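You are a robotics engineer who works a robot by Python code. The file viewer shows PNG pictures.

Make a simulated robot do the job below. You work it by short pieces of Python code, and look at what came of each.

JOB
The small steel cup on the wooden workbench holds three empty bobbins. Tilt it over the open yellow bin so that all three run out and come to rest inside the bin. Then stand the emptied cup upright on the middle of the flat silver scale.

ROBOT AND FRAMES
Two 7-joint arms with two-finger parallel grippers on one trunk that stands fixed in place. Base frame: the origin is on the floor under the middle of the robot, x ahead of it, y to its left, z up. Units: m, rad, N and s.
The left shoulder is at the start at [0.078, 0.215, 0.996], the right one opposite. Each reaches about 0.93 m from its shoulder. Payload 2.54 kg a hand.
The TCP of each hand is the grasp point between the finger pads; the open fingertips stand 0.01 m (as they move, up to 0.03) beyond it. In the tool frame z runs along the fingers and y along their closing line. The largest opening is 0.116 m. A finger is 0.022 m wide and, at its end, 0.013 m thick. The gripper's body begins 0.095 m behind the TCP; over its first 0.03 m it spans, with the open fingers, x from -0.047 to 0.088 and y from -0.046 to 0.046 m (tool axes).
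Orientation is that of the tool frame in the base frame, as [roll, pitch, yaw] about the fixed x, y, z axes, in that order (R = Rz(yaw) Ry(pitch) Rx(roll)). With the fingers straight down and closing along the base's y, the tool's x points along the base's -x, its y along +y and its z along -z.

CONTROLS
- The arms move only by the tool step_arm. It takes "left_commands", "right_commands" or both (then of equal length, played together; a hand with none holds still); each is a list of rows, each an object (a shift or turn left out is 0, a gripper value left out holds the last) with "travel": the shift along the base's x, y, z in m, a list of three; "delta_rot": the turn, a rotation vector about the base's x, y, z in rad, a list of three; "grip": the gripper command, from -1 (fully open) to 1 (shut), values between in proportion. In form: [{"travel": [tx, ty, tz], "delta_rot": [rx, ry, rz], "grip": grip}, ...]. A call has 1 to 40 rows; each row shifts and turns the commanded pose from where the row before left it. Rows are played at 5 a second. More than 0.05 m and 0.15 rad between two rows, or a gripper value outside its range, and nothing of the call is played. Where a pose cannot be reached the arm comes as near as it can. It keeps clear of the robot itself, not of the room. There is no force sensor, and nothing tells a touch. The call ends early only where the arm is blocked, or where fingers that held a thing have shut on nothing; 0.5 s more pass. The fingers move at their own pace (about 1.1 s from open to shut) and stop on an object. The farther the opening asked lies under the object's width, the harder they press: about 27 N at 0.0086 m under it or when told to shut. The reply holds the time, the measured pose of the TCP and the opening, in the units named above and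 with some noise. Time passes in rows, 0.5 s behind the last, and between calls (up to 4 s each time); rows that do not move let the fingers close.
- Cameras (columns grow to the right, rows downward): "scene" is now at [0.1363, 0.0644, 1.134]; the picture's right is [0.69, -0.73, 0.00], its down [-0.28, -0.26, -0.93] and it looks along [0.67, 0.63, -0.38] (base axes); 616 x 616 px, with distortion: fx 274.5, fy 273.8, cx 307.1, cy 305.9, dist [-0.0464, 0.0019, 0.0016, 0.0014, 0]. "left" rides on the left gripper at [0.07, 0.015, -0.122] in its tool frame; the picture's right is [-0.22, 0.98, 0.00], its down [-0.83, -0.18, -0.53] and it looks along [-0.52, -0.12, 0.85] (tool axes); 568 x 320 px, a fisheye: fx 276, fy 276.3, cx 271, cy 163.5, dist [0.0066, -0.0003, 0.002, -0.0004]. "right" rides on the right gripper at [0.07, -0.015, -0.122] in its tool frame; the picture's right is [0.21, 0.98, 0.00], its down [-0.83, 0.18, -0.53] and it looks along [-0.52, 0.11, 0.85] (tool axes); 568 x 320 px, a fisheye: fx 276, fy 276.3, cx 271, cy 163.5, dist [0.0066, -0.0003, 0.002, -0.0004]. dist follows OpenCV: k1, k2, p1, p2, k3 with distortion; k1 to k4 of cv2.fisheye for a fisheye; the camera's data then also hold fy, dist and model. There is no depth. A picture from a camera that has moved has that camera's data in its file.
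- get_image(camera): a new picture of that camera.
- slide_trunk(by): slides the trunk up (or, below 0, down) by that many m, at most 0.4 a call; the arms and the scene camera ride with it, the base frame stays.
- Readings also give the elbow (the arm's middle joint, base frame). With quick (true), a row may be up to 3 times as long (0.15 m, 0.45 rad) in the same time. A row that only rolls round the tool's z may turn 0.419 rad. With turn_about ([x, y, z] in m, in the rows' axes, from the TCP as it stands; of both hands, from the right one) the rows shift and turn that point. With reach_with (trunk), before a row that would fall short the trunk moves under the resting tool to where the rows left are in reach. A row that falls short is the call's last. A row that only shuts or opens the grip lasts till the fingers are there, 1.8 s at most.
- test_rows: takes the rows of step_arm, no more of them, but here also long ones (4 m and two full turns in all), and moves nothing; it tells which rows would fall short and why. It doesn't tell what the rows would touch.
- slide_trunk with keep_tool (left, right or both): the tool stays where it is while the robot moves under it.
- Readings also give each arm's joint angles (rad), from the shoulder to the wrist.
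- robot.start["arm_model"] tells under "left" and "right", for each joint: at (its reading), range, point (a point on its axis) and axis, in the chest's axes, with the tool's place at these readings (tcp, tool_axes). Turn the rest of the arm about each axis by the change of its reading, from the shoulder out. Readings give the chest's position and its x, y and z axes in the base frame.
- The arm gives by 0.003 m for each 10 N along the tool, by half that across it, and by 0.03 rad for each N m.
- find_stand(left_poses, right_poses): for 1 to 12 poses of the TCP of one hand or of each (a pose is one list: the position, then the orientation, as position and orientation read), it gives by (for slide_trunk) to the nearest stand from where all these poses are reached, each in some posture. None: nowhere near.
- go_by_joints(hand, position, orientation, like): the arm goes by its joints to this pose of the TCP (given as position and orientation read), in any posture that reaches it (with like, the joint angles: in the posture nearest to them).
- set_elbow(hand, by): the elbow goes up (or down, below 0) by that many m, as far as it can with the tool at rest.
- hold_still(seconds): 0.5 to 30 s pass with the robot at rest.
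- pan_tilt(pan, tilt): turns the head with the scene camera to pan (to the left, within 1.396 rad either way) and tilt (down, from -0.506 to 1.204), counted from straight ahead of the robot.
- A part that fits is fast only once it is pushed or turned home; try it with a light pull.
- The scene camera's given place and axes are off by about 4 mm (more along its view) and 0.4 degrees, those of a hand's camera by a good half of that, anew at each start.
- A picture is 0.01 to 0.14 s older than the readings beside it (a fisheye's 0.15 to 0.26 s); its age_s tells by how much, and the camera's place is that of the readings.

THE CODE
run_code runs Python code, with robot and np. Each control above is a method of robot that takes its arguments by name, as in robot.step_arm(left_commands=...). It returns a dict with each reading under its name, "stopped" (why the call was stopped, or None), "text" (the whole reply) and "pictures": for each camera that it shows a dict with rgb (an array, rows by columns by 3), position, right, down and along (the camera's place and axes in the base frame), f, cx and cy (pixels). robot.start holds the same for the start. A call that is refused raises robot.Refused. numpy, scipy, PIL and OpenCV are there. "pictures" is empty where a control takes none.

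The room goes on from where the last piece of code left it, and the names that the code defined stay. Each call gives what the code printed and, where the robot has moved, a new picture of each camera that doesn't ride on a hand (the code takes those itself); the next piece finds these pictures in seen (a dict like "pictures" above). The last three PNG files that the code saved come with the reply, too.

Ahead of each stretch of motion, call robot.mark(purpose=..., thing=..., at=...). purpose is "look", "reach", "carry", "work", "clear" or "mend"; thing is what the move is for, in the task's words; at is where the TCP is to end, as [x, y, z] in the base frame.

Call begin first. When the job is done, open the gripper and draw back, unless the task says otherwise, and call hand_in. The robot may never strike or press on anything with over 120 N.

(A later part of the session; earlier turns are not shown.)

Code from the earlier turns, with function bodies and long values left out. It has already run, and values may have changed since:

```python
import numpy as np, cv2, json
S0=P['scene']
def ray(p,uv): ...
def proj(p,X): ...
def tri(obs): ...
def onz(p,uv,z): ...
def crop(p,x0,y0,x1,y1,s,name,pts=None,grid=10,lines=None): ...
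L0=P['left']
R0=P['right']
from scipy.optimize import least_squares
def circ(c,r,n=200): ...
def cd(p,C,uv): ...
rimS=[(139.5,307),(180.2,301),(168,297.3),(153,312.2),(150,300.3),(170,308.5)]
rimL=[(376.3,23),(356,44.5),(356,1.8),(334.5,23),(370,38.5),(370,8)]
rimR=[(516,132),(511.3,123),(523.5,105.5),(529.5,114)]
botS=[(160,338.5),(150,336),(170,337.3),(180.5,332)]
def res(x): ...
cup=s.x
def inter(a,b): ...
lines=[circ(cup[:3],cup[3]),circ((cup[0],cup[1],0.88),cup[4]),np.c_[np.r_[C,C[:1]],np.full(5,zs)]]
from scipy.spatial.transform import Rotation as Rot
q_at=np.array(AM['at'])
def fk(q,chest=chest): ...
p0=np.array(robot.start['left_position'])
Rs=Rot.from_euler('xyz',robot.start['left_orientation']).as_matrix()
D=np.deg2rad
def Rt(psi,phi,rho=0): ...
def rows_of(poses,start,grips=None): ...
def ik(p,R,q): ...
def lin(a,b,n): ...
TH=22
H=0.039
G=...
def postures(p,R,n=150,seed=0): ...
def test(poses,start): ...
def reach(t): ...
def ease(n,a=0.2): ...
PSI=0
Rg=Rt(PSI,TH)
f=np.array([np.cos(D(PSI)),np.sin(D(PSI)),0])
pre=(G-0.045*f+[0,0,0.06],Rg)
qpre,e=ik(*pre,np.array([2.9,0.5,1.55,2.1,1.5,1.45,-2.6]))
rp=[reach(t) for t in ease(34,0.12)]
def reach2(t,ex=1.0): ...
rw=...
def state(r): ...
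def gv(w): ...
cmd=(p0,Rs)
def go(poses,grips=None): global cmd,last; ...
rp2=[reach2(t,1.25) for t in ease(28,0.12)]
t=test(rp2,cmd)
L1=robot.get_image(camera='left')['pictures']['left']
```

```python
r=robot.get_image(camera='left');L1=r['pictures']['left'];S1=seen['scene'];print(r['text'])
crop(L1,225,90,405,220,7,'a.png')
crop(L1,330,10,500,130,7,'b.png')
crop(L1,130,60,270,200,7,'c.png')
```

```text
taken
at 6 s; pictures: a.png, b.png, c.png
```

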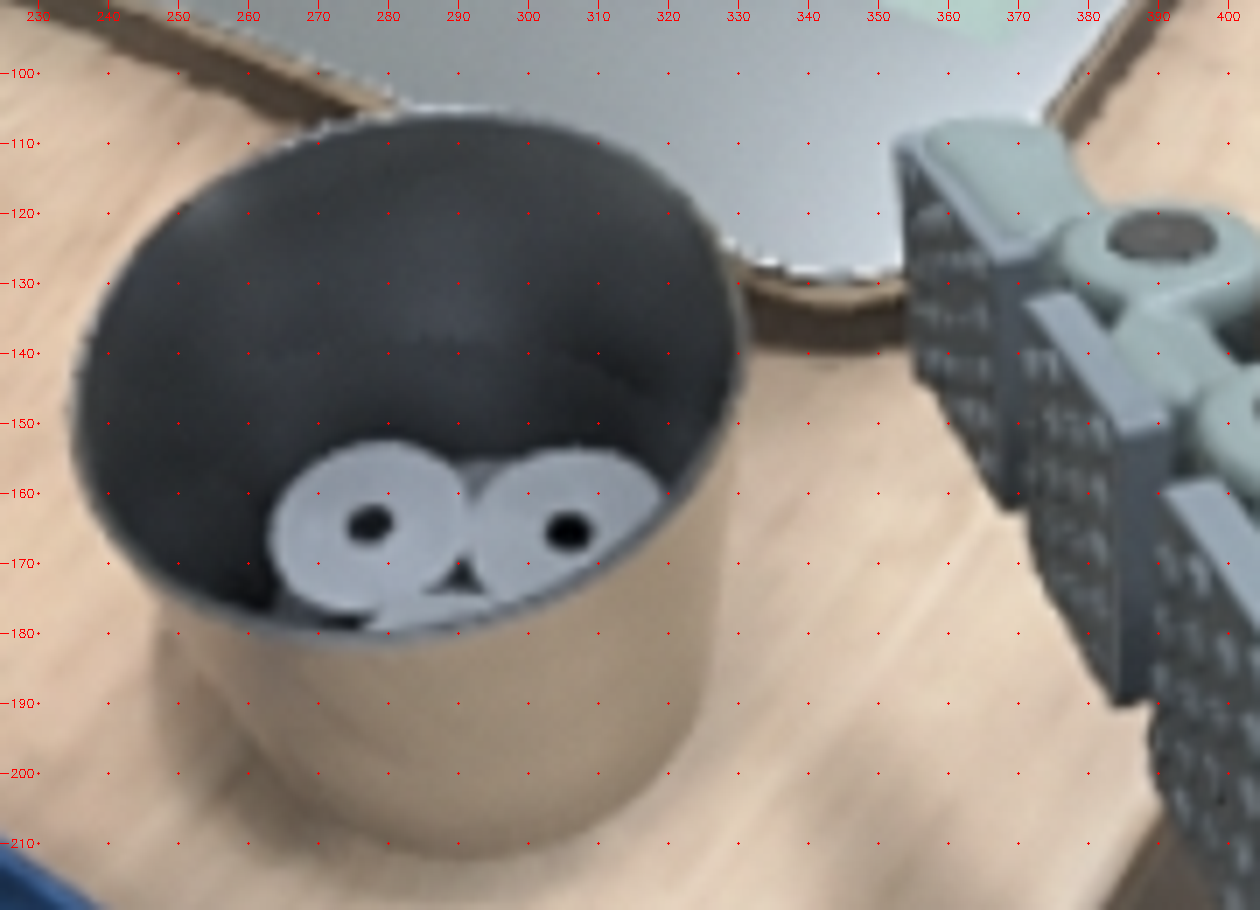

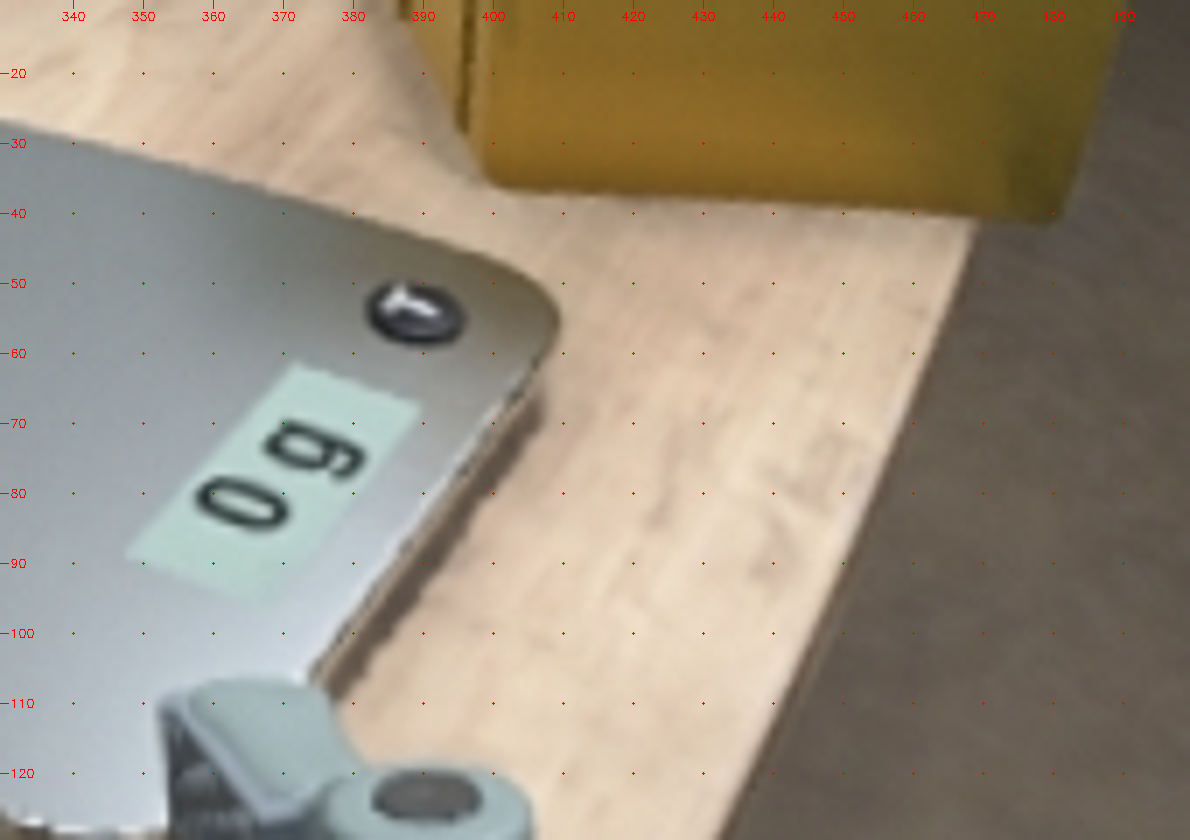

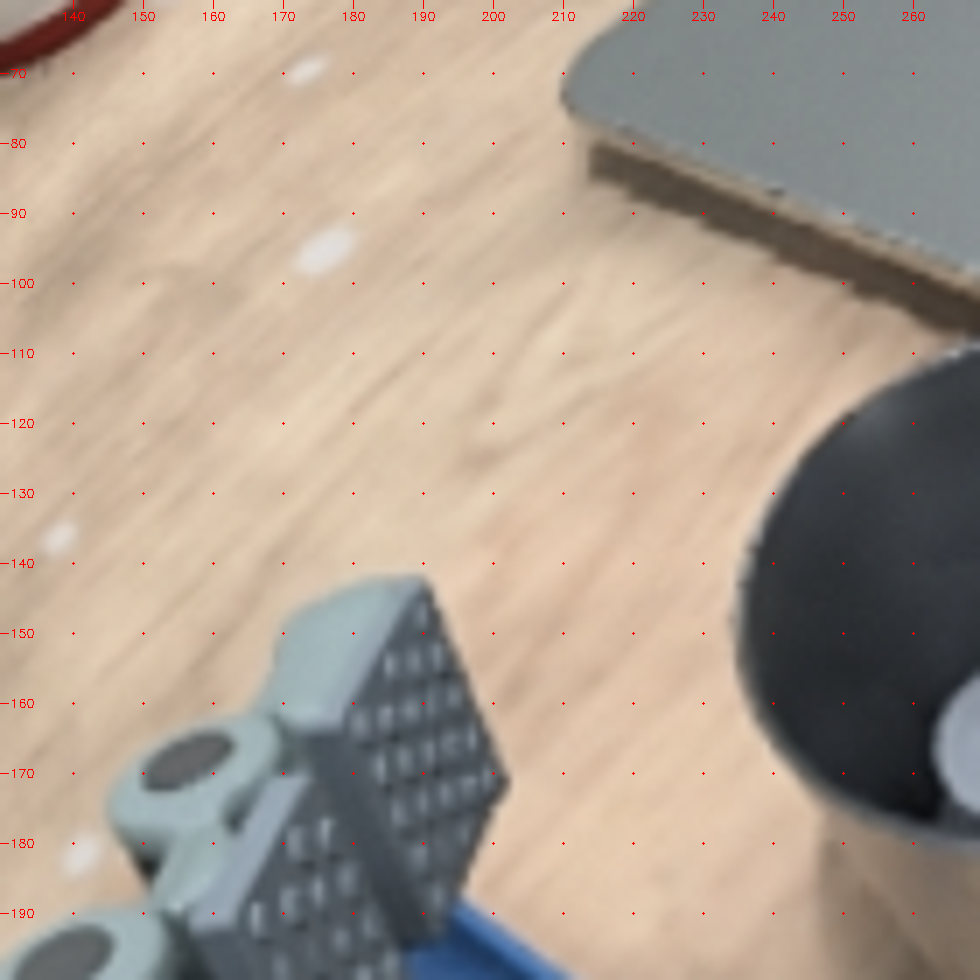

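```python
def adj(p,d):
    M=np.stack([p['right'],p['down'],p['along']],1);M2=M@Rot.from_rotvec(d[3:]).as_matrix()
    q=dict(p);q['position']=p['position']+M@d[:3];q['right'],q['down'],q['along']=M2.T;return q
OB={'button':dict(S0=(265.8,322.3),L0=(285.6,109),R0=(450.3,148.2),L1=(389,54.5)),
'zero':dict(S0=(232.8,322.6),L0=(306.5,82.2),R0=(471.2,136.4),L1=(364.1,81.6)),
'dfl':dict(S0=(221.2,326.2),L0=(306.2,69.5),L1=(367.3,96.2)),
'dbr':dict(S0=(254.3,319.7),L0=(298.7,102),R0=(459.3,146.7),L1=(371.8,61.1)),
'dfr':dict(S0=(251.8,326),L0=(287.8,95.3),L1=(389.8,67.3)),
'dbl':dict(S0=(224.7,320.2),L0=(316.8,76.2),L1=(347.2,88.7)),
'spot1':dict(S0=(208.6,293.3),L0=(420.5,97),R0=(504.3,174),L1=(176.3,95.3)),
'spot3':dict(S0=(228.7,285.3),R0=(495.3,194),L1=(173.4,69.8)),
'spot4':dict(S0=(166,285),R0=(536.8,168.7),L0=(480,67.3),L1=(82,147)),
'binnl':dict(S0=(307.8,326),L0=(268,141),L1=(399.5,36.3)),
'b1':dict(S0=(446,266.3),L0=(208,258.5),R0=(334,253)),
'b2':dict(S0=(386,253.7),L0=(272,259),R0=(381,263.5)),
'b3':dict(S0=(306.3,267.8),L0=(270,172.5),R0=(444.5,194.5)),
'b4':dict(S0=(363.5,288.3),L0=(185.3,174.5))}
V=dict(S0=S0,L0=L0,R0=R0,L1=L1)
X0=np.array([tri([(V[k],u) for k,u in o.items()])[0] for o in OB.values()])
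rim1=[(234.5,149),(290,105.5),(331.5,139),(279,181.8),(250,119.3),(320,114.8),(310,171.8),(246,173)]
bot1=[(293,212.5),(275,208.5),(312,206),(322,195)]
p1,R1=state(last)
def res(x):
    W=dict(S0=adj(S0,x[0:6]),L0=adj(L0,x[6:12]),R0=adj(R0,x[12:18]),L1=adj(L1,x[6:12]))
    c=x[18:24];zt=x[24:27];X=x[27:].reshape(-1,3);o=[]
    for i,(n,ob) in enumerate(OB.items()):
        for k,u in ob.items(): o+=list((proj(W[k],X[i])[0]-u)/(1. if n[0]=='b' else .4))
        if n.startswith('spot'): o.append((X[i,2]-c[5])/0.0005)
    T=circ(c[:3],c[3]);B=circ((c[0],c[1],c[5]),c[4])
    o+=list(np.concatenate([cd(W['S0'],T,rimS),cd(W['L0'],T,rimL),cd(W['R0'],T,rimR)*.5,cd(W['S0'],B,botS)*.5,cd(W['L1'],T,rim1),cd(W['L1'],B,bot1)*.5])/.5)
    for P_,R_,k,w,z,us in [(p1,R1,'L1',0.0471,zt[0],[(190,142.3),(202.5,171.3),(352.3,110.5),(355,143.8)]),(p0,Rs,'L0',0.058,zt[1],[(168.5,154),(182.5,183.5),(377.3,113.3),(378.3,149)])]:
        for (a,b),u in zip([(1,-1),(-1,-1),(1,1),(-1,1)],us):
            o+=list((proj(W[k],P_+R_@np.array([a*zt[2],b*w,z]))[0]-u)/1.2)
    o+=list(x[:18]/np.array([.004]*3+[.007]*3+[.0025]*3+[.004]*3+[.0025]*3+[.004]*3))
    return np.array(o)
x0=np.r_[np.zeros(18),cup,0.88,0.017,0.01,0.011,X0.ravel()]
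s=least_squares(res,x0,x_scale=0.002,max_nfev=60);x=s.x
print(x[:18].reshape(3,6),'\ncup',x[18:24],'tips',x[24:27],'rms',np.sqrt(np.mean(s.fun**2)))
for n,X in zip(OB,x[27:].reshape(-1,3)): print(n,X)
dS,dL,dR=x[:18].reshape(3,6);cup2=x[18:24]
zs=x[27:].reshape(-1,3)[1:6,2].mean();print('zs',zs)
for p,E in [(adj(L0,dL),{'front':[(272,106),(310,53)],'left':[(330,48.2),(395,99.5)],'right':[(275,119),(344,161.5)],'back':[(358,159.5),(377,139)]}),(adj(S0,dS),{'front':[(200,327.7),(270,327.3)],'left':[(195,325),(219,293)],'right':[(281,324),(284.8,294)],'back':[(227,290.7),(279,290.5)]}),(adj(L1,dL),{'front':[(374.5,104),(406,61.5)],'left':[(215,77.5),(268,98.5)],'right':[(331,26.5),(398,46)],'back':[(214,66.3),(222,60)]})]:
    Ln={k:[onz(p,u,zs)[:2] for u in v] for k,v in E.items()}
    C=np.array([inter(Ln[a],Ln[b]) for a,b in [('front','left'),('left','back'),('back','right'),('right','front')]]);print(C.ravel(),C.mean(0))
```

```text
[[-0.0021 -0.0003  0.001  -0.0048  0.0032 -0.0023]
 [-0.0007 -0.001  -0.0004  0.0018 -0.0042 -0.0004]
 [ 0.0005  0.0007  0.0002 -0.0015 -0.0004 -0.0009]] 
cup [0.2916 0.598  0.9379 0.036  0.0303 0.8789] tips [0.0132 0.0111 0.0106] rms 0.6436050668986775
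button [0.4332 0.4561 0.8976]
zero [0.389  0.5038 0.8967]
dfl [0.3656 0.5077 0.8961]
dbr [0.4242 0.4824 0.8973]
dfr [0.4072 0.4656 0.8969]
dbl [0.3824 0.5248 0.8962]
spot1 [0.4634 0.7424 0.8789]
spot3 [0.5376 0.7622 0.8789]
spot4 [0.4108 0.9055 0.879 ]
binnl [0.5018 0.4078 0.8807]
b1 [0.6974 0.2243 1.0039]
b2 [0.7253 0.3661 1.0023]
b3 [0.4993 0.4112 1.0016]
b4 [0.4705 0.2672 1.0035]
zs 0.8966503207035696
[0.3174 0.5395 0.4747 0.6959 0.5906 0.5723 0.4355 0.4187] [0.4545 0.5566]
[0.3234 0.5395 0.4716 0.6904 0.5888 0.5694 0.4401 0.4206] [0.456 0.555]
[0.3183 0.5386 0.4698 0.6921 0.5946 0.5725 0.4358 0.4202] [0.4546 0.5559]
at 6 s; pictures: none, as the robot has not moved
```

```python
ZB=0.879;ZS=0.8967;SC=np.array([0.455,0.556]);H=0.037
G=np.array([0.2920,0.5975,ZB+H])
def bez(P_,t):
    P_=[np.array(a,float) for a in P_]
    while len(P_)>1: P_=[(1-t)*a+t*b for a,b in zip(P_[:-1],P_[1:])]
    return P_[0]
path=[(bez([cmd[0],G+[-0.028,0,0.018],G],t),Rg) for t in ease(7,0.35)]
robot.mark(purpose='reach',thing='small steel cup',at=[float(v) for v in G])
go(path+[path[-1]],[None]*7+[gv(0.054)])
L2=adj(robot.get_image(camera='left')['pictures']['left'],dL);S2=adj(robot.get_image(camera='scene')['pictures']['scene'],dS)
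lines=[circ(cup2[:3],cup2[3]),circ((cup2[0],cup2[1],ZB),cup2[4])]
crop(L2,0,0,568,320,2,'a.png',lines=lines,grid=0);crop(S2,60,260,230,360,7,'b.png',lines=lines,grid=0)
pg,Rgm=state(last)
```

```text
t: 8.8
left_position: [0.2907, 0.5978, 0.9168]
left_orientation: [3.134, -1.191, 0.011]
left_opening: 0.0677
left_joint angles: [2.677, 0.538, 1.546, 2.087, 1.602, 1.663, -2.618]
left_elbow: [0.2073, 0.4122, 1.2535]
right_position: [0.3339, 0.0031, 1.266]
right_orientation: [3.14, 0.0, 3.141]
right_opening: 0.1159
right_joint angles: [2.96, 0.106, -2.1, 1.121, -0.232, 2.009, -2.21]
right_elbow: [0.149, -0.2334, 1.3389]
left joints allow a turn about the tool's z of: [0.349, -5.585]
trunk travel left (down, up): [-0.232, 0.057]
chest position: [0.0484, -0.0002, 0.9962]
chest axes: [[1.0, 0.0, 0.0], [0.0, 1.0, 0.0], [0.0, 0.0, 1.0]]
head pan, tilt: [0.756, 0.389]
stopped None err [-0.0013  0.0003  0.0008] [-0.0028 -0.0042  0.004 ]
at 9 s; pictures: scene, a.png, b.png
```

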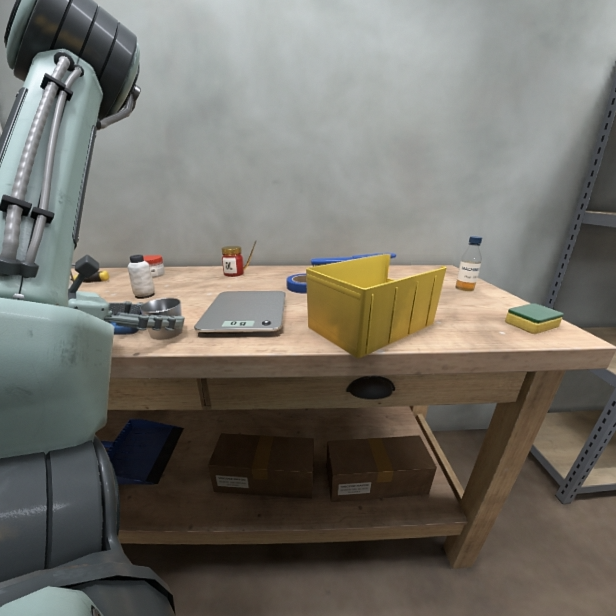

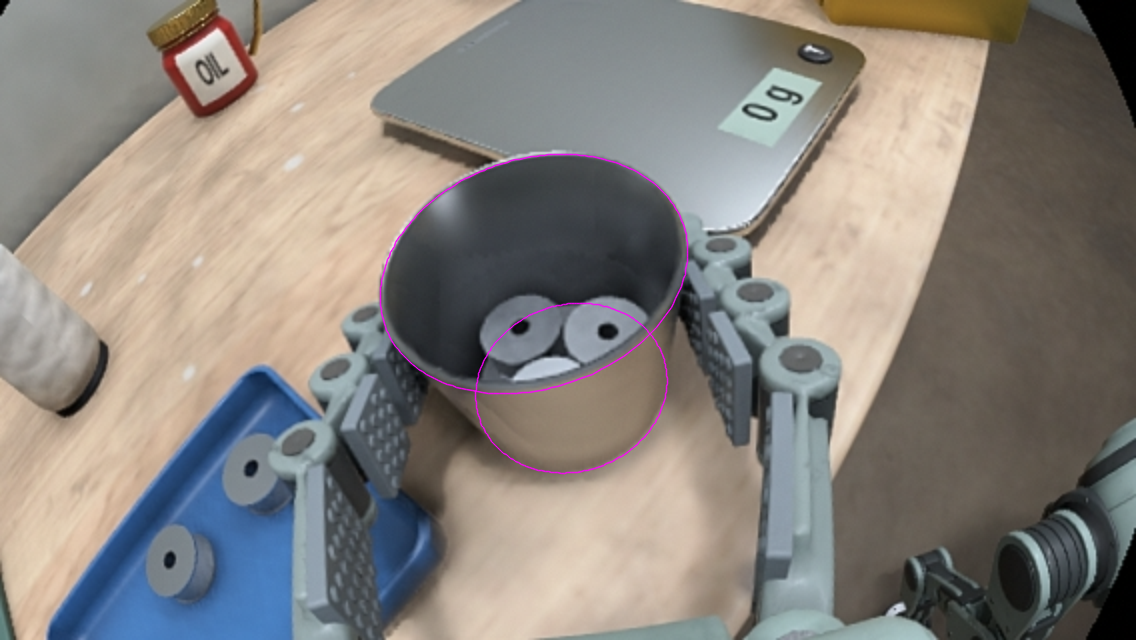

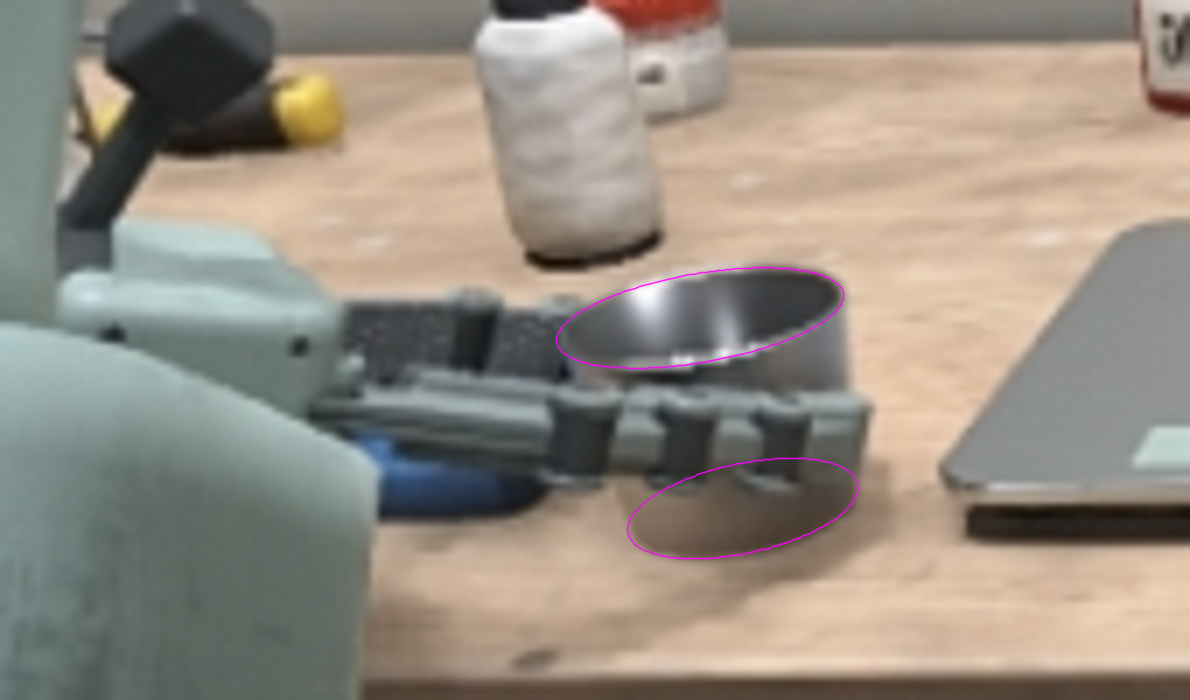

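```python
toT=lambda X:(X-pg)@Rgm
rimT=toT(circ(cup2[:3],cup2[3],60));botT=toT(circ((cup2[0],cup2[1],ZB),cup2[4],60));uT=Rgm.T@[0,0,1.];bT=toT(np.array([cup2[0],cup2[1],ZB]))
def box(a,b,n=6): return np.array(np.meshgrid(*[np.linspace(a[i],b[i],n) for i in range(3)])).reshape(3,-1).T
sph=np.random.RandomState(0).randn(200,3);sph/=np.linalg.norm(sph,axis=1)[:,None]
parts={'cup':np.r_[rimT,botT,(rimT+botT)/2],'fing':np.r_[box((-.014,.034,-.095),(.014,.056,.024),8),box((-.014,-.056,-.095),(.014,-.034,.024),8)],'body':box((-.047,-.046,-.125),(.088,.046,-.095),8),'cam':np.array([.078,.017,-.135])+.03*sph,'wrist':box((-.055,-.055,-.29),(.055,.055,-.125))}
BC=np.array([[0.4993,0.4112],[0.4705,0.2672],[0.6974,0.2243],[0.7253,0.3661]]);bc=BC.mean(0)
e1=(BC[2]+BC[3]-BC[0]-BC[1]);e1/=np.linalg.norm(e1);e2=np.array([-e1[1],e1[0]])
from scipy.spatial import cKDTree
W_=np.array([np.r_[BC[i]+(BC[(i+1)%4]-BC[i])*t,z] for i in range(4) for t in np.linspace(0,1,80) for z in np.linspace(.88,1.003,40)]);tree=cKDTree(W_)
def report(path):
    for p,R in path:
        rim=p+rimT@R.T;lip=rim[rim[:,2].argmin()];u=R@uT
        print(np.round(p,3),'tilt %3.0f'%np.degrees(np.arccos(min(1,u[2]))),'lip',np.round([(lip[:2]-bc)@e1,(lip[:2]-bc)@e2,lip[2]],3),'dir',np.round([u[:2]@e1,u[:2]@e2],2),{k:round(float(tree.query(p+v@R.T)[0].min()),3) for k,v in parts.items()})
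PP=-35
PT=np.r_[bc-0.010*e1-0.016*e2,1.072]
def carry(t):
    s=np.clip((t-0.1)/0.9,0,1);s2=np.clip((t-0.7)/0.3,0,1)
    return bez([G,G+[0,0,0.15],[0.43,0.47,1.095],PT],t),Rt(PP*s,TH+4*s2,-25*s2**1.5)
cp=[carry(t) for t in ease(18,0.25)]
report(cp)
from scipy.interpolate import PchipInterpolator as PI
kr=[25,60,95,130,160]
fz=PI(kr,[1.072,1.066,1.060,1.060,1.072]);fphi=PI(kr,[26,30,32,30,23])
def pour(rho): return np.r_[PT[:2],fz(rho)],Rt(PP,float(fphi(rho)),-rho)
rhos=[29,37,45,53,61,69,77,85,92,98,104,109,114,119,124,129,134,139,144,149,153,157,160]
pp_=[pour(r) for r in rhos];print();report(pp_)
print(test(cp+pp_[1::2]+pp_[-1:],cmd))
rw=rows_of(cp+pp_,cmd);print(max(np.linalg.norm(r['delta_rot']) for r in rw),max(np.linalg.norm(r['travel']) for r in rw))
```

```text
[0.292 0.597 0.92 ] tilt   0 lip [-0.321  0.201  0.941] dir [ 0. -0.] {'cup': 0.242, 'fing': 0.222, 'body': 0.299, 'cam': 0.32, 'wrist': 0.33}
[0.292 0.597 0.93 ] tilt   0 lip [-0.32   0.201  0.951] dir [ 0. -0.] {'cup': 0.241, 'fing': 0.221, 'body': 0.3, 'cam': 0.32, 'wrist': 0.33}
[0.294 0.595 0.947] tilt   0 lip [-0.318  0.2    0.968] dir [ 0. -0.] {'cup': 0.239, 'fing': 0.219, 'body': 0.301, 'cam': 0.321, 'wrist': 0.33}
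[0.299 0.591 0.969] tilt   0 lip [-0.313  0.196  0.99 ] dir [ 0. -0.] {'cup': 0.233, 'fing': 0.213, 'body': 0.302, 'cam': 0.321, 'wrist': 0.329}
[0.308 0.582 0.994] tilt   0 lip [-0.303  0.187  1.014] dir [ 0. -0.] {'cup': 0.22, 'fing': 0.202, 'body': 0.301, 'cam': 0.32, 'wrist': 0.327}
[0.322 0.57  1.015] tilt   0 lip [-0.288  0.176  1.036] dir [ 0. -0.] {'cup': 0.204, 'fing': 0.187, 'body': 0.295, 'cam': 0.313, 'wrist': 0.321}
[0.338 0.554 1.033] tilt   0 lip [-0.27   0.162  1.053] dir [ 0. -0.] {'cup': 0.183, 'fing': 0.169, 'body': 0.284, 'cam': 0.303, 'wrist': 0.311}
[0.358 0.535 1.047] tilt   0 lip [-0.248  0.145  1.068] dir [ 0. -0.] {'cup': 0.157, 'fing': 0.15, 'body': 0.268, 'cam': 0.289, 'wrist': 0.297}
[0.38  0.513 1.059] tilt   0 lip [-0.223  0.127  1.08 ] dir [ 0. -0.] {'cup': 0.127, 'fing': 0.129, 'body': 0.248, 'cam': 0.273, 'wrist': 0.278}
[0.405 0.488 1.068] tilt   0 lip [-0.195  0.106  1.089] dir [ 0. -0.] {'cup': 0.094, 'fing': 0.105, 'body': 0.225, 'cam': 0.254, 'wrist': 0.255}
[0.433 0.461 1.074] tilt   0 lip [-0.164  0.083  1.095] dir [ 0. -0.] {'cup': 0.062, 'fing': 0.081, 'body': 0.196, 'cam': 0.234, 'wrist': 0.226}
[0.462 0.432 1.078] tilt   1 lip [-0.12   0.097  1.098] dir [0.01 0.  ] {'cup': 0.038, 'fing': 0.062, 'body': 0.163, 'cam': 0.213, 'wrist': 0.193}
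[0.493 0.4   1.079] tilt   4 lip [-0.095  0.091  1.097] dir [0.04 0.06] {'cup': 0.036, 'fing': 0.053, 'body': 0.127, 'cam': 0.194, 'wrist': 0.156}
[0.525 0.367 1.078] tilt  10 lip [-0.059  0.068  1.093] dir [0.09 0.15] {'cup': 0.036, 'fing': 0.044, 'body': 0.092, 'cam': 0.18, 'wrist': 0.118}
[0.551 0.34  1.076] tilt  15 lip [-0.028  0.047  1.087] dir [0.13 0.23] {'cup': 0.049, 'fing': 0.04, 'body': 0.067, 'cam': 0.174, 'wrist': 0.088}
[0.57  0.32  1.074] tilt  19 lip [-0.006  0.032  1.082] dir [0.16 0.29] {'cup': 0.052, 'fing': 0.047, 'body': 0.058, 'cam': 0.172, 'wrist': 0.07}
[0.581 0.307 1.073] tilt  22 lip [0.007 0.023 1.078] dir [0.18 0.33] {'cup': 0.046, 'fing': 0.053, 'body': 0.056, 'cam': 0.172, 'wrist': 0.062}
[0.585 0.303 1.072] tilt  23 lip [0.012 0.02  1.077] dir [0.19 0.34] {'cup': 0.044, 'fing': 0.055, 'body': 0.056, 'cam': 0.172, 'wrist': 0.06}

[0.585 0.303 1.071] tilt  27 lip [0.011 0.02  1.074] dir [0.21 0.4 ] {'cup': 0.044, 'fing': 0.055, 'body': 0.055, 'cam': 0.17, 'wrist': 0.06}
[0.585 0.303 1.07 ] tilt  34 lip [0.009 0.022 1.067] dir [0.24 0.5 ] {'cup': 0.043, 'fing': 0.054, 'body': 0.053, 'cam': 0.165, 'wrist': 0.062}
[0.585 0.303 1.069] tilt  41 lip [0.006 0.022 1.061] dir [0.26 0.6 ] {'cup': 0.042, 'fing': 0.054, 'body': 0.053, 'cam': 0.16, 'wrist': 0.064}
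[0.585 0.303 1.067] tilt  48 lip [0.006 0.021 1.054] dir [0.26 0.7 ] {'cup': 0.041, 'fing': 0.052, 'body': 0.054, 'cam': 0.154, 'wrist': 0.067}
[0.585 0.303 1.066] tilt  55 lip [0.003 0.02  1.048] dir [0.24 0.78] {'cup': 0.04, 'fing': 0.051, 'body': 0.056, 'cam': 0.147, 'wrist': 0.071}
[0.585 0.303 1.064] tilt  61 lip [-0.001  0.019  1.042] dir [0.22 0.85] {'cup': 0.038, 'fing': 0.052, 'body': 0.059, 'cam': 0.138, 'wrist': 0.075}
[0.585 0.303 1.062] tilt  68 lip [-0.001  0.016  1.036] dir [0.18 0.91] {'cup': 0.036, 'fing': 0.051, 'body': 0.062, 'cam': 0.13, 'wrist': 0.078}
[0.585 0.303 1.061] tilt  75 lip [-0.005  0.014  1.031] dir [0.13 0.96] {'cup': 0.033, 'fing': 0.049, 'body': 0.066, 'cam': 0.121, 'wrist': 0.079}
[0.585 0.303 1.06 ] tilt  80 lip [-0.008  0.011  1.028] dir [0.08 0.98] {'cup': 0.032, 'fing': 0.044, 'body': 0.067, 'cam': 0.113, 'wrist': 0.076}
[0.585 0.303 1.06 ] tilt  85 lip [-0.007  0.008  1.025] dir [0.03 1.  ] {'cup': 0.032, 'fing': 0.04, 'body': 0.062, 'cam': 0.107, 'wrist': 0.071}
[0.585 0.303 1.06 ] tilt  90 lip [-0.009  0.005  1.024] dir [-0.03  1.  ] {'cup': 0.032, 'fing': 0.035, 'body': 0.056, 'cam': 0.1, 'wrist': 0.067}
[0.585 0.303 1.06 ] tilt  93 lip [-0.011  0.003  1.022] dir [-0.07  1.  ] {'cup': 0.033, 'fing': 0.03, 'body': 0.05, 'cam': 0.094, 'wrist': 0.064}
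[0.585 0.303 1.06 ] tilt  97 lip [-0.013 -0.     1.021] dir [-0.12  0.98] {'cup': 0.035, 'fing': 0.026, 'body': 0.043, 'cam': 0.088, 'wrist': 0.062}
[0.585 0.303 1.06 ] tilt 101 lip [-0.011 -0.002  1.02 ] dir [-0.17  0.97] {'cup': 0.037, 'fing': 0.023, 'body': 0.036, 'cam': 0.082, 'wrist': 0.06}
[0.585 0.303 1.06 ] tilt 105 lip [-0.012 -0.005  1.019] dir [-0.22  0.94] {'cup': 0.039, 'fing': 0.021, 'body': 0.03, 'cam': 0.075, 'wrist': 0.059}
[0.585 0.303 1.06 ] tilt 109 lip [-0.01  -0.007  1.019] dir [-0.27  0.91] {'cup': 0.042, 'fing': 0.02, 'body': 0.026, 'cam': 0.069, 'wrist': 0.059}
[0.585 0.303 1.06 ] tilt 112 lip [-0.011 -0.01   1.018] dir [-0.31  0.87] {'cup': 0.045, 'fing': 0.021, 'body': 0.022, 'cam': 0.062, 'wrist': 0.059}
[0.585 0.303 1.061] tilt 116 lip [-0.012 -0.014  1.019] dir [-0.35  0.83] {'cup': 0.047, 'fing': 0.022, 'body': 0.02, 'cam': 0.056, 'wrist': 0.059}
[0.585 0.303 1.063] tilt 120 lip [-0.009 -0.015  1.021] dir [-0.39  0.78] {'cup': 0.048, 'fing': 0.023, 'body': 0.019, 'cam': 0.05, 'wrist': 0.06}
[0.585 0.303 1.066] tilt 123 lip [-0.01  -0.019  1.023] dir [-0.43  0.72] {'cup': 0.051, 'fing': 0.024, 'body': 0.019, 'cam': 0.044, 'wrist': 0.062}
[0.585 0.303 1.068] tilt 126 lip [-0.007 -0.02   1.026] dir [-0.45  0.67] {'cup': 0.053, 'fing': 0.025, 'body': 0.02, 'cam': 0.04, 'wrist': 0.063}
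[0.585 0.303 1.07 ] tilt 129 lip [-0.007 -0.022  1.028] dir [-0.48  0.61] {'cup': 0.052, 'fing': 0.028, 'body': 0.021, 'cam': 0.036, 'wrist': 0.064}
[0.585 0.303 1.072] tilt 131 lip [-0.004 -0.022  1.03 ] dir [-0.49  0.57] {'cup': 0.052, 'fing': 0.031, 'body': 0.021, 'cam': 0.034, 'wrist': 0.065}
every row is in reach
0.14084528639113256 0.04647773233011846
at 9 s; pictures: scene
```

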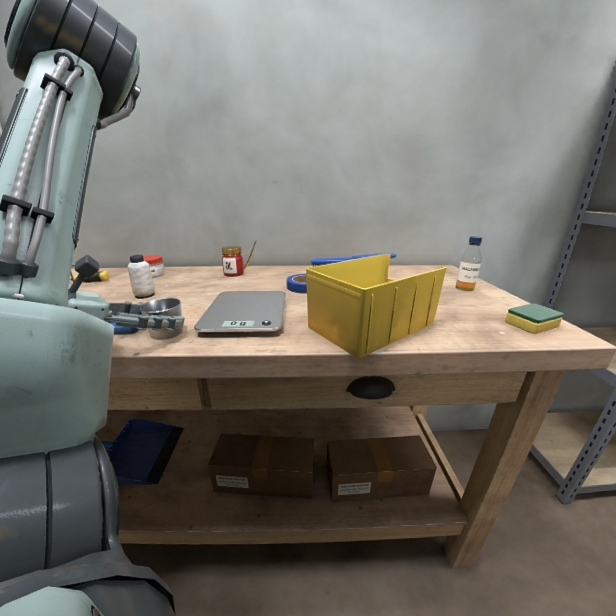

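```python
robot.mark(purpose='carry',thing='small steel cup',at=[float(v) for v in PT])
go(cp)
def view():
    global Lc,Sc
    Lc=adj(robot.get_image(camera='left')['pictures']['left'],dL);Sc=adj(robot.get_image(camera='scene')['pictures']['scene'],dS)
    p,R=state(last)
    ln=[p+rimT@R.T,p+botT@R.T,np.array([np.r_[BC[i]+(BC[(i+1)%4]-BC[i])*t,1.003] for i in range(4) for t in np.linspace(0,1,20)])]
    crop(Lc,0,0,568,320,2,'a.png',lines=ln,grid=0);crop(Sc,220,160,470,370,5,'b.png',lines=ln,grid=0)
view()
```

```text
t: 13.0
left_position: [0.5844, 0.3029, 1.0726]
left_orientation: [2.425, -0.953, 0.212]
left_opening: 0.0677
left_joint angles: [2.571, -0.291, 2.126, 1.906, 1.754, 1.59, -1.531]
left_elbow: [0.2723, 0.1293, 1.276]
right_position: [0.3339, 0.0031, 1.266]
right_orientation: [3.14, 0.0, 3.141]
right_opening: 0.1159
right_joint angles: [2.96, 0.106, -2.1, 1.119, -0.232, 2.009, -2.21]
right_elbow: [0.149, -0.2334, 1.3389]
left joints allow a turn about the tool's z of: [0.873, -4.538]
trunk travel left (down, up): [-0.232, 0.057]
chest position: [0.0485, -0.0002, 0.9959]
chest axes: [[1.0, 0.0, -0.0001], [0.0, 1.0, -0.0001], [0.0001, 0.0001, 1.0]]
head pan, tilt: [0.756, 0.389]
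stopped None err [-0.0009 -0.0005  0.0006] [-0.0013 -0.0013  0.0045]
at 13 s; pictures: scene, a.png, b.png
```

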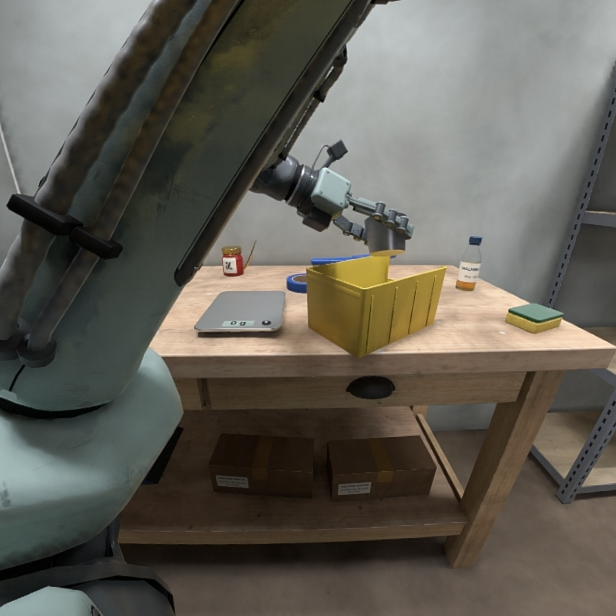

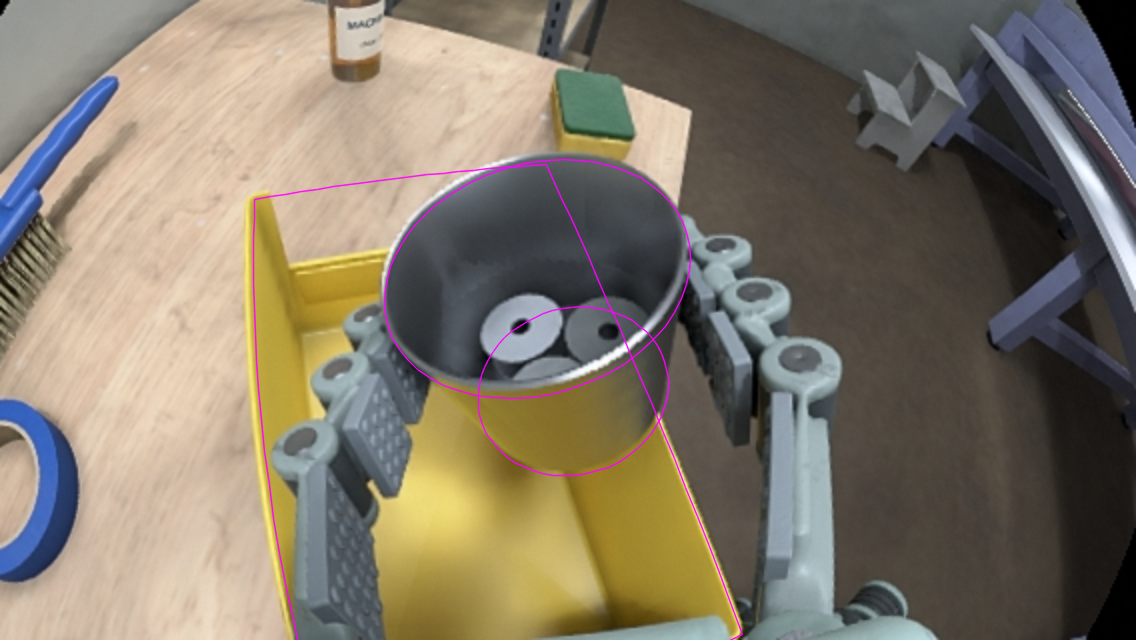

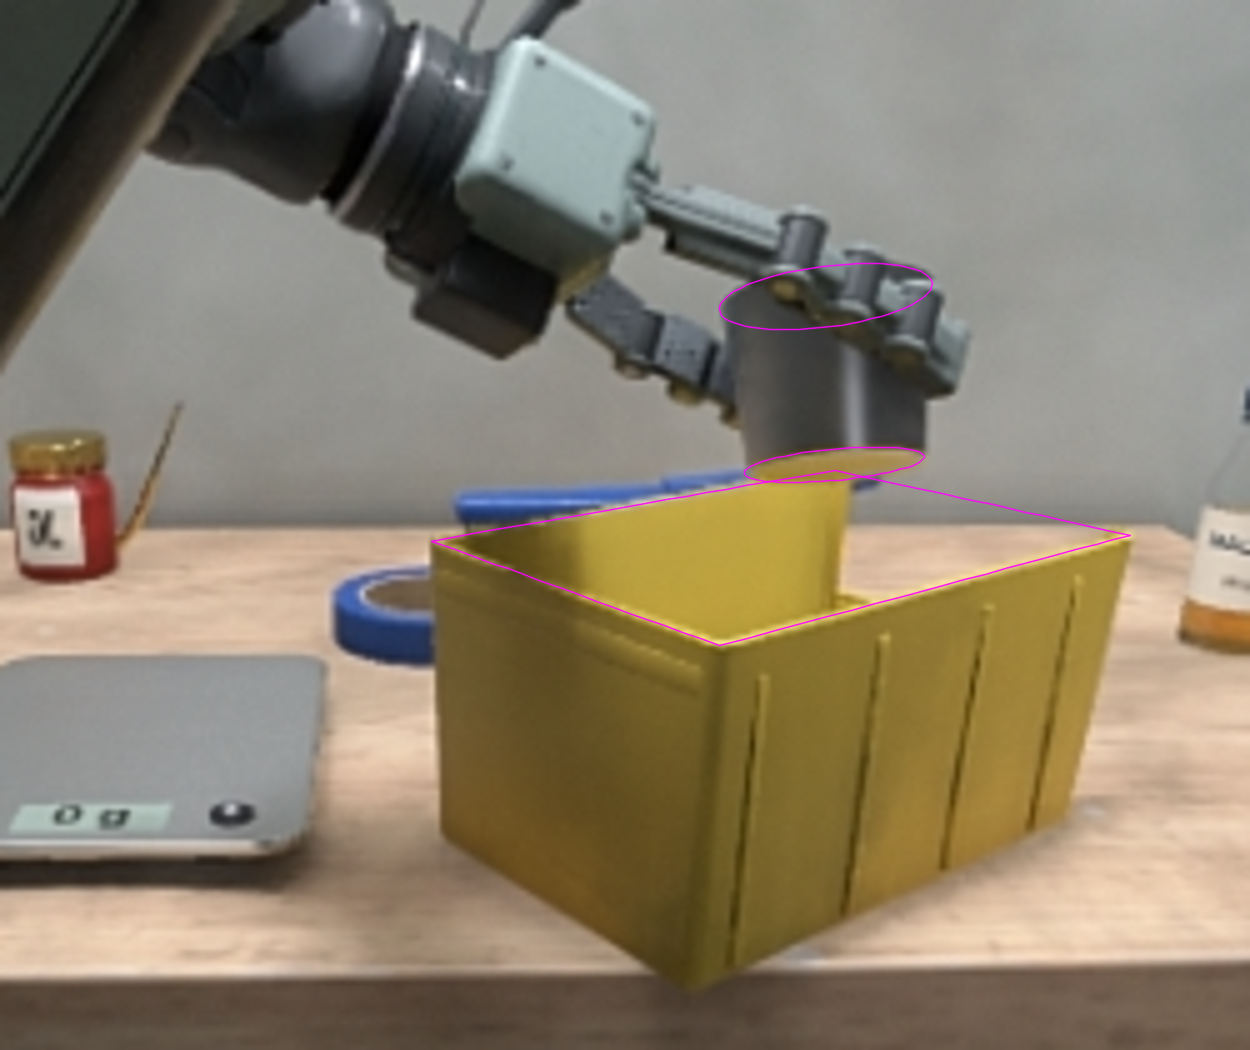

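```python
p3,R3=state(last);S3=Sc
for uv in [(505,358),(413,315),(545,330),(387,262),(460,255)]:
    o,d=ray(S3,(220+uv[0]/5-.4,160+uv[1]/5-.4));o=R3.T@(o-p3);d=R3.T@d
    print(uv,[o+d*(y-o[1])/d[1] for y in (0.02,0,-0.02,-0.05,-0.08)])
def wire(a,b):
    c=box(a,b,2);return [c[[i,j]] for i in range(8) for j in range(i) if (np.abs(c[i]-c[j])>1e-9).sum()==1]
crop(S3,240,125,420,265,7,'a.png',lines=[p3+w@R3.T for w in wire((-.047,-.046,-.125),(.088,.046,-.095))],grid=0)
Rr=adj(robot.get_image(camera='right')['pictures']['right'],dR)
crop(Rr,330,60,568,320,4,'b.png',lines=[p3+w@R3.T for w in wire((-.047,-.046,-.125),(.088,.046,-.095))],grid=0)
print(test(pp_,cmd))
```

```text
(505, 358) [array([-0.0626,  0.02  , -0.1177]), array([-0.0533,  0.    , -0.1112]), array([-0.0441, -0.02  , -0.1047]), array([-0.0302, -0.05  , -0.095 ]), array([-0.0163, -0.08  , -0.0852])]
(413, 315) [array([-0.0632,  0.02  , -0.1485]), array([-0.0539,  0.    , -0.1437]), array([-0.0447, -0.02  , -0.1389]), array([-0.0309, -0.05  , -0.1316]), array([-0.017 , -0.08  , -0.1244])]
(545, 330) [array([-0.0487,  0.02  , -0.1085]), array([-0.0387,  0.    , -0.1015]), array([-0.0287, -0.02  , -0.0944]), array([-0.0136, -0.05  , -0.0839]), array([ 0.0014, -0.08  , -0.0734])]
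(387, 262) [array([-0.0519,  0.02  , -0.1609]), array([-0.0421,  0.    , -0.1568]), array([-0.0322, -0.02  , -0.1526]), array([-0.0175, -0.05  , -0.1464]), array([-0.0027, -0.08  , -0.1402])]
(460, 255) [array([-0.0395,  0.02  , -0.141 ]), array([-0.029 ,  0.    , -0.1358]), array([-0.0185, -0.02  , -0.1305]), array([-0.0027, -0.05  , -0.1227]), array([ 0.0131, -0.08  , -0.1148])]
every row is in reach
at 13 s; pictures: scene, a.png, b.png
```

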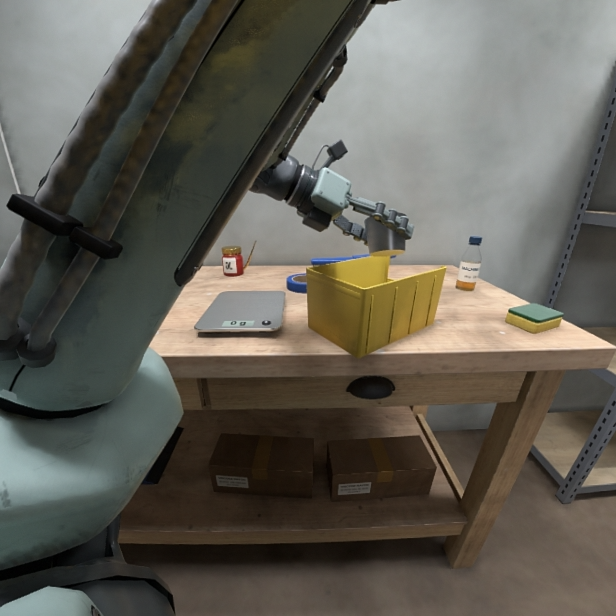

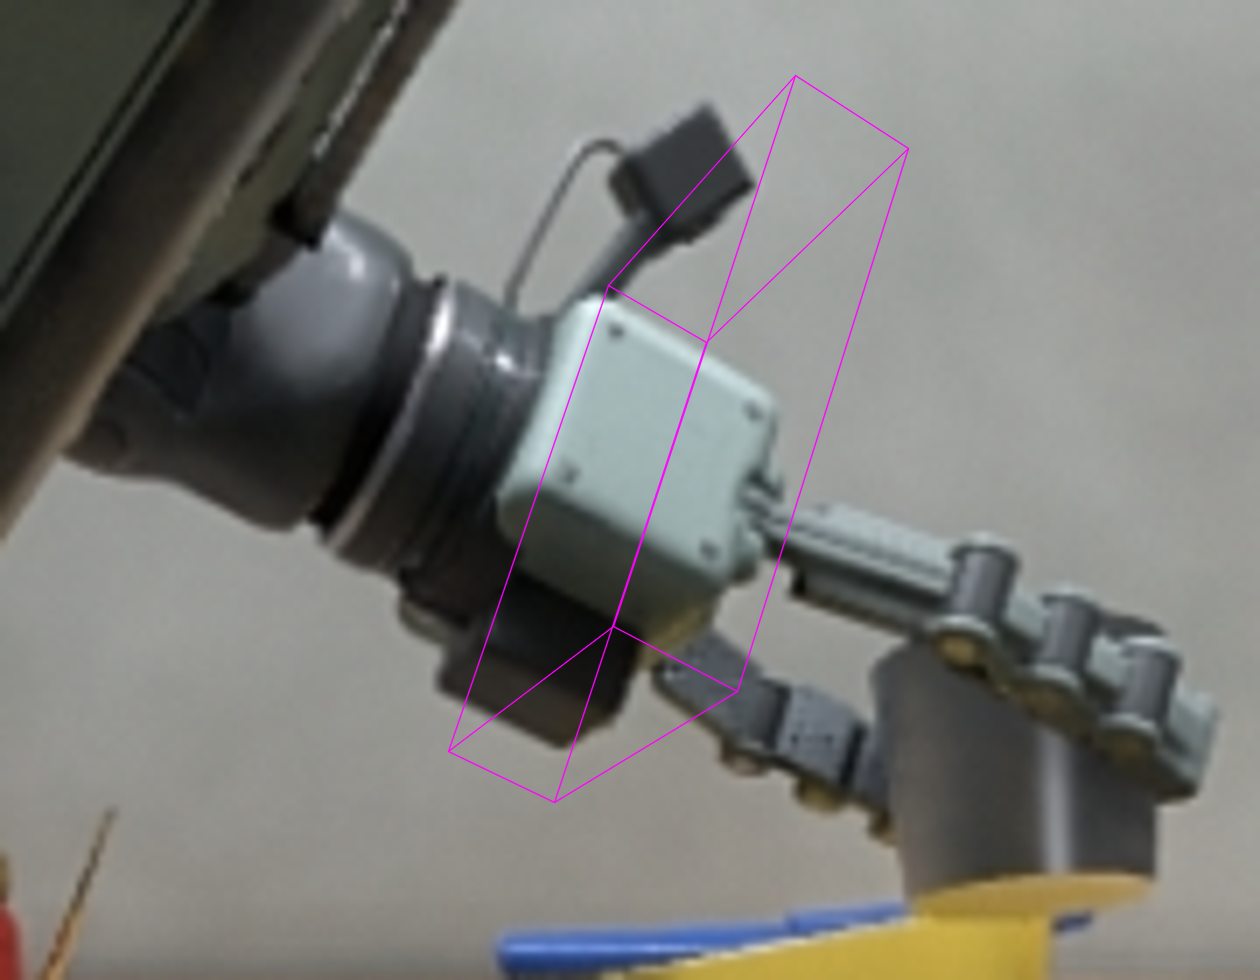

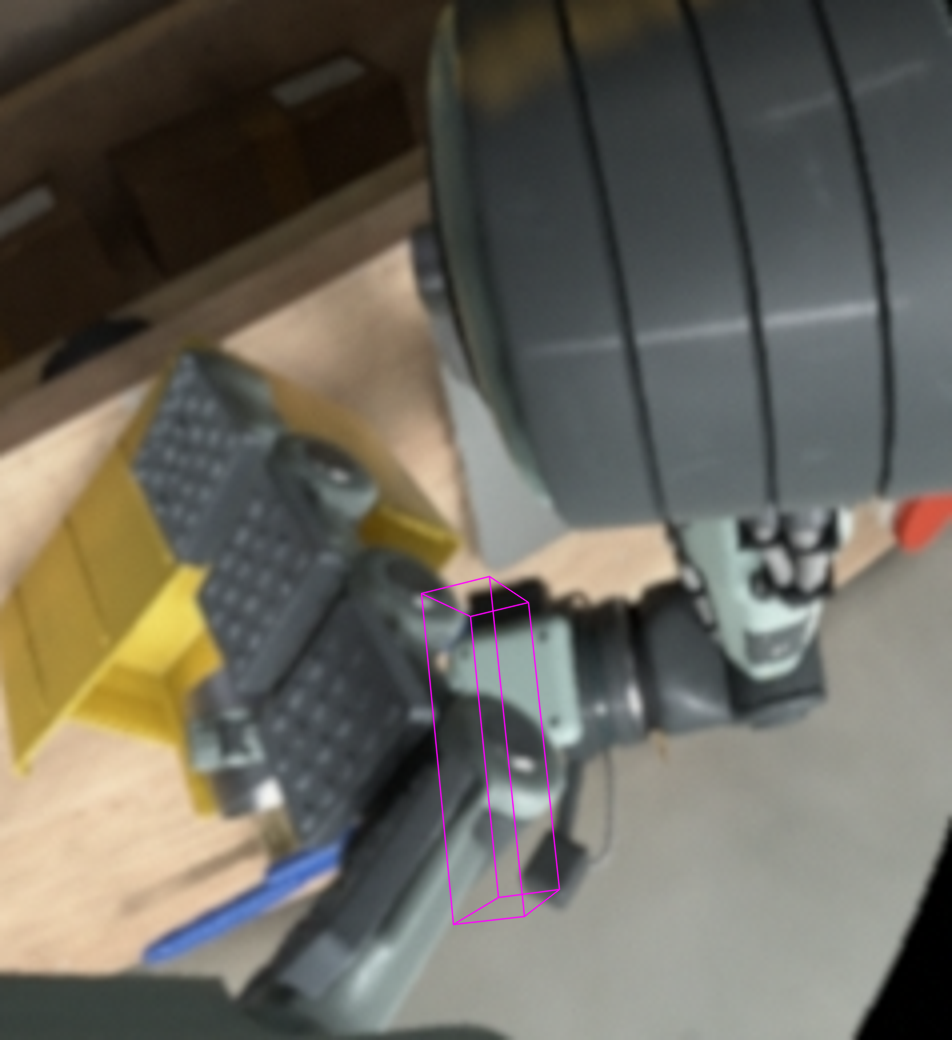

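```python
q3=np.array(last['left_joint angles']);_,_,J,A=fk(q3);print(J[3],A[3])
pr=np.array(last['right_position']);Rr_=Rot.from_euler('xyz',last['right_orientation']).as_matrix()
RH=pr+np.r_[box((-.014,.058,-.07),(.014,.078,.01)),box((-.047,-.046,-.16),(.04,.046,-.09)),np.array([.078,-.017,-.135])+.025*sph]@Rr_.T
def cyl(c,a,r,h):
    b=np.cross(a,[0,0,1.]);b/=np.linalg.norm(b);d=np.cross(a,b);t=np.linspace(0,2*np.pi,60)[:,None]
    return [c+a*s+r*(b*np.cos(t)+d*np.sin(t)) for s in (-h,0,h)]
def gap(q,r=.045,h=.05):
    _,_,J,A=fk(q);v=RH-J[3];s=v@A[3];rr=np.linalg.norm(v-s[:,None]*A[3],axis=1)
    return np.hypot(np.maximum(0,np.abs(s)-h),np.maximum(0,rr-r)).min()
crop(Rr,250,0,568,320,3,'a.png',lines=cyl(J[3],A[3],.045,.05),grid=0)
print(gap(q3))
kr=[25,60,95,130,160]
fz=PI(kr,[1.072,1.066,1.060,1.059,1.064]);fphi=PI(kr,[26,29,30,28,23])
for yy in (-35,-43):
    fy=PI(kr,[-35,(yy-35)/2,yy,yy,yy])
    def pour(rho): return np.r_[PT[:2],fz(rho)],Rt(float(fy(rho)),float(fphi(rho)),-rho)
    pp_=[pour(r) for r in rhos];q=q3.copy()
    for i,k in enumerate(pp_):
        q,e=ik(*k,q)
        if i%4==2: print(np.round(q,2),fk(q)[2][3],round(gap(q),3))
    print(test(pp_,cmd))
report(pp_[8::2]);rw=rows_of(pp_,cmd);print(max(np.linalg.norm(r['delta_rot']) for r in rw))
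```

```text
[0.271  0.1307 1.2764] [-0.6335  0.5049  0.5863]
0.005720973303824442
[ 2.58 -0.29  2.14  1.89  1.71  1.56 -1.17] [0.2689 0.1312 1.278 ] 0.005
[ 2.59 -0.28  2.16  1.89  1.68  1.53 -0.61] [0.2659 0.1332 1.2806] 0.008
[ 2.6  -0.27  2.18  1.89  1.67  1.51 -0.15] [0.2636 0.1361 1.2829] 0.013
[ 2.61 -0.26  2.19  1.9   1.68  1.51  0.18] [0.2613 0.1408 1.2856] 0.019
[ 2.63 -0.24  2.22  1.92  1.7   1.5   0.5 ] [0.2578 0.148  1.2895] 0.025
[ 2.65 -0.21  2.24  1.94  1.73  1.5   0.74] [0.2535 0.1572 1.294 ] 0.036
every row is in reach
[ 2.57 -0.27  2.14  1.87  1.7   1.59 -1.19] [0.272  0.1388 1.2781] 0.009
[ 2.57 -0.22  2.16  1.81  1.63  1.61 -0.65] [0.2755 0.1531 1.2792] 0.018
[ 2.56 -0.21  2.17  1.8   1.61  1.62 -0.2 ] [0.2769 0.1595 1.2795] 0.023
[ 2.57 -0.19  2.18  1.81  1.63  1.62  0.13] [0.2758 0.1633 1.2809] 0.026
[ 2.58 -0.18  2.2   1.82  1.65  1.62  0.46] [0.2737 0.1698 1.2835] 0.033
[ 2.59 -0.15  2.22  1.84  1.67  1.62  0.71] [0.2705 0.1783 1.2868] 0.043
every row is in reach
[0.585 0.303 1.06 ] tilt  81 lip [-0.003  0.01   1.027] dir [0.21 0.97] {'cup': 0.032, 'fing': 0.045, 'body': 0.064, 'cam': 0.112, 'wrist': 0.072}
[0.585 0.303 1.06 ] tilt  90 lip [-0.005  0.004  1.023] dir [0.11 0.99] {'cup': 0.032, 'fing': 0.036, 'body': 0.054, 'cam': 0.099, 'wrist': 0.064}
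[0.585 0.303 1.059] tilt  98 lip [-0.01 -0.    1.02] dir [0.02 0.99] {'cup': 0.035, 'fing': 0.028, 'body': 0.043, 'cam': 0.087, 'wrist': 0.055}
[0.585 0.303 1.059] tilt 106 lip [-0.01  -0.006  1.018] dir [-0.08  0.96] {'cup': 0.039, 'fing': 0.022, 'body': 0.03, 'cam': 0.074, 'wrist': 0.05}
[0.585 0.303 1.059] tilt 113 lip [-0.009 -0.011  1.017] dir [-0.18  0.9 ] {'cup': 0.044, 'fing': 0.021, 'body': 0.017, 'cam': 0.062, 'wrist': 0.049}
[0.585 0.303 1.06 ] tilt 121 lip [-0.008 -0.016  1.018] dir [-0.27  0.82] {'cup': 0.046, 'fing': 0.023, 'body': 0.012, 'cam': 0.049, 'wrist': 0.05}
[0.585 0.303 1.062] tilt 127 lip [-0.007 -0.02   1.02 ] dir [-0.35  0.72] {'cup': 0.048, 'fing': 0.022, 'body': 0.009, 'cam': 0.037, 'wrist': 0.053}
[0.585 0.303 1.064] tilt 131 lip [-0.005 -0.023  1.022] dir [-0.41  0.63] {'cup': 0.049, 'fing': 0.025, 'body': 0.011, 'cam': 0.029, 'wrist': 0.056}
0.13398370136543777
at 13 s; pictures: scene, a.png
```

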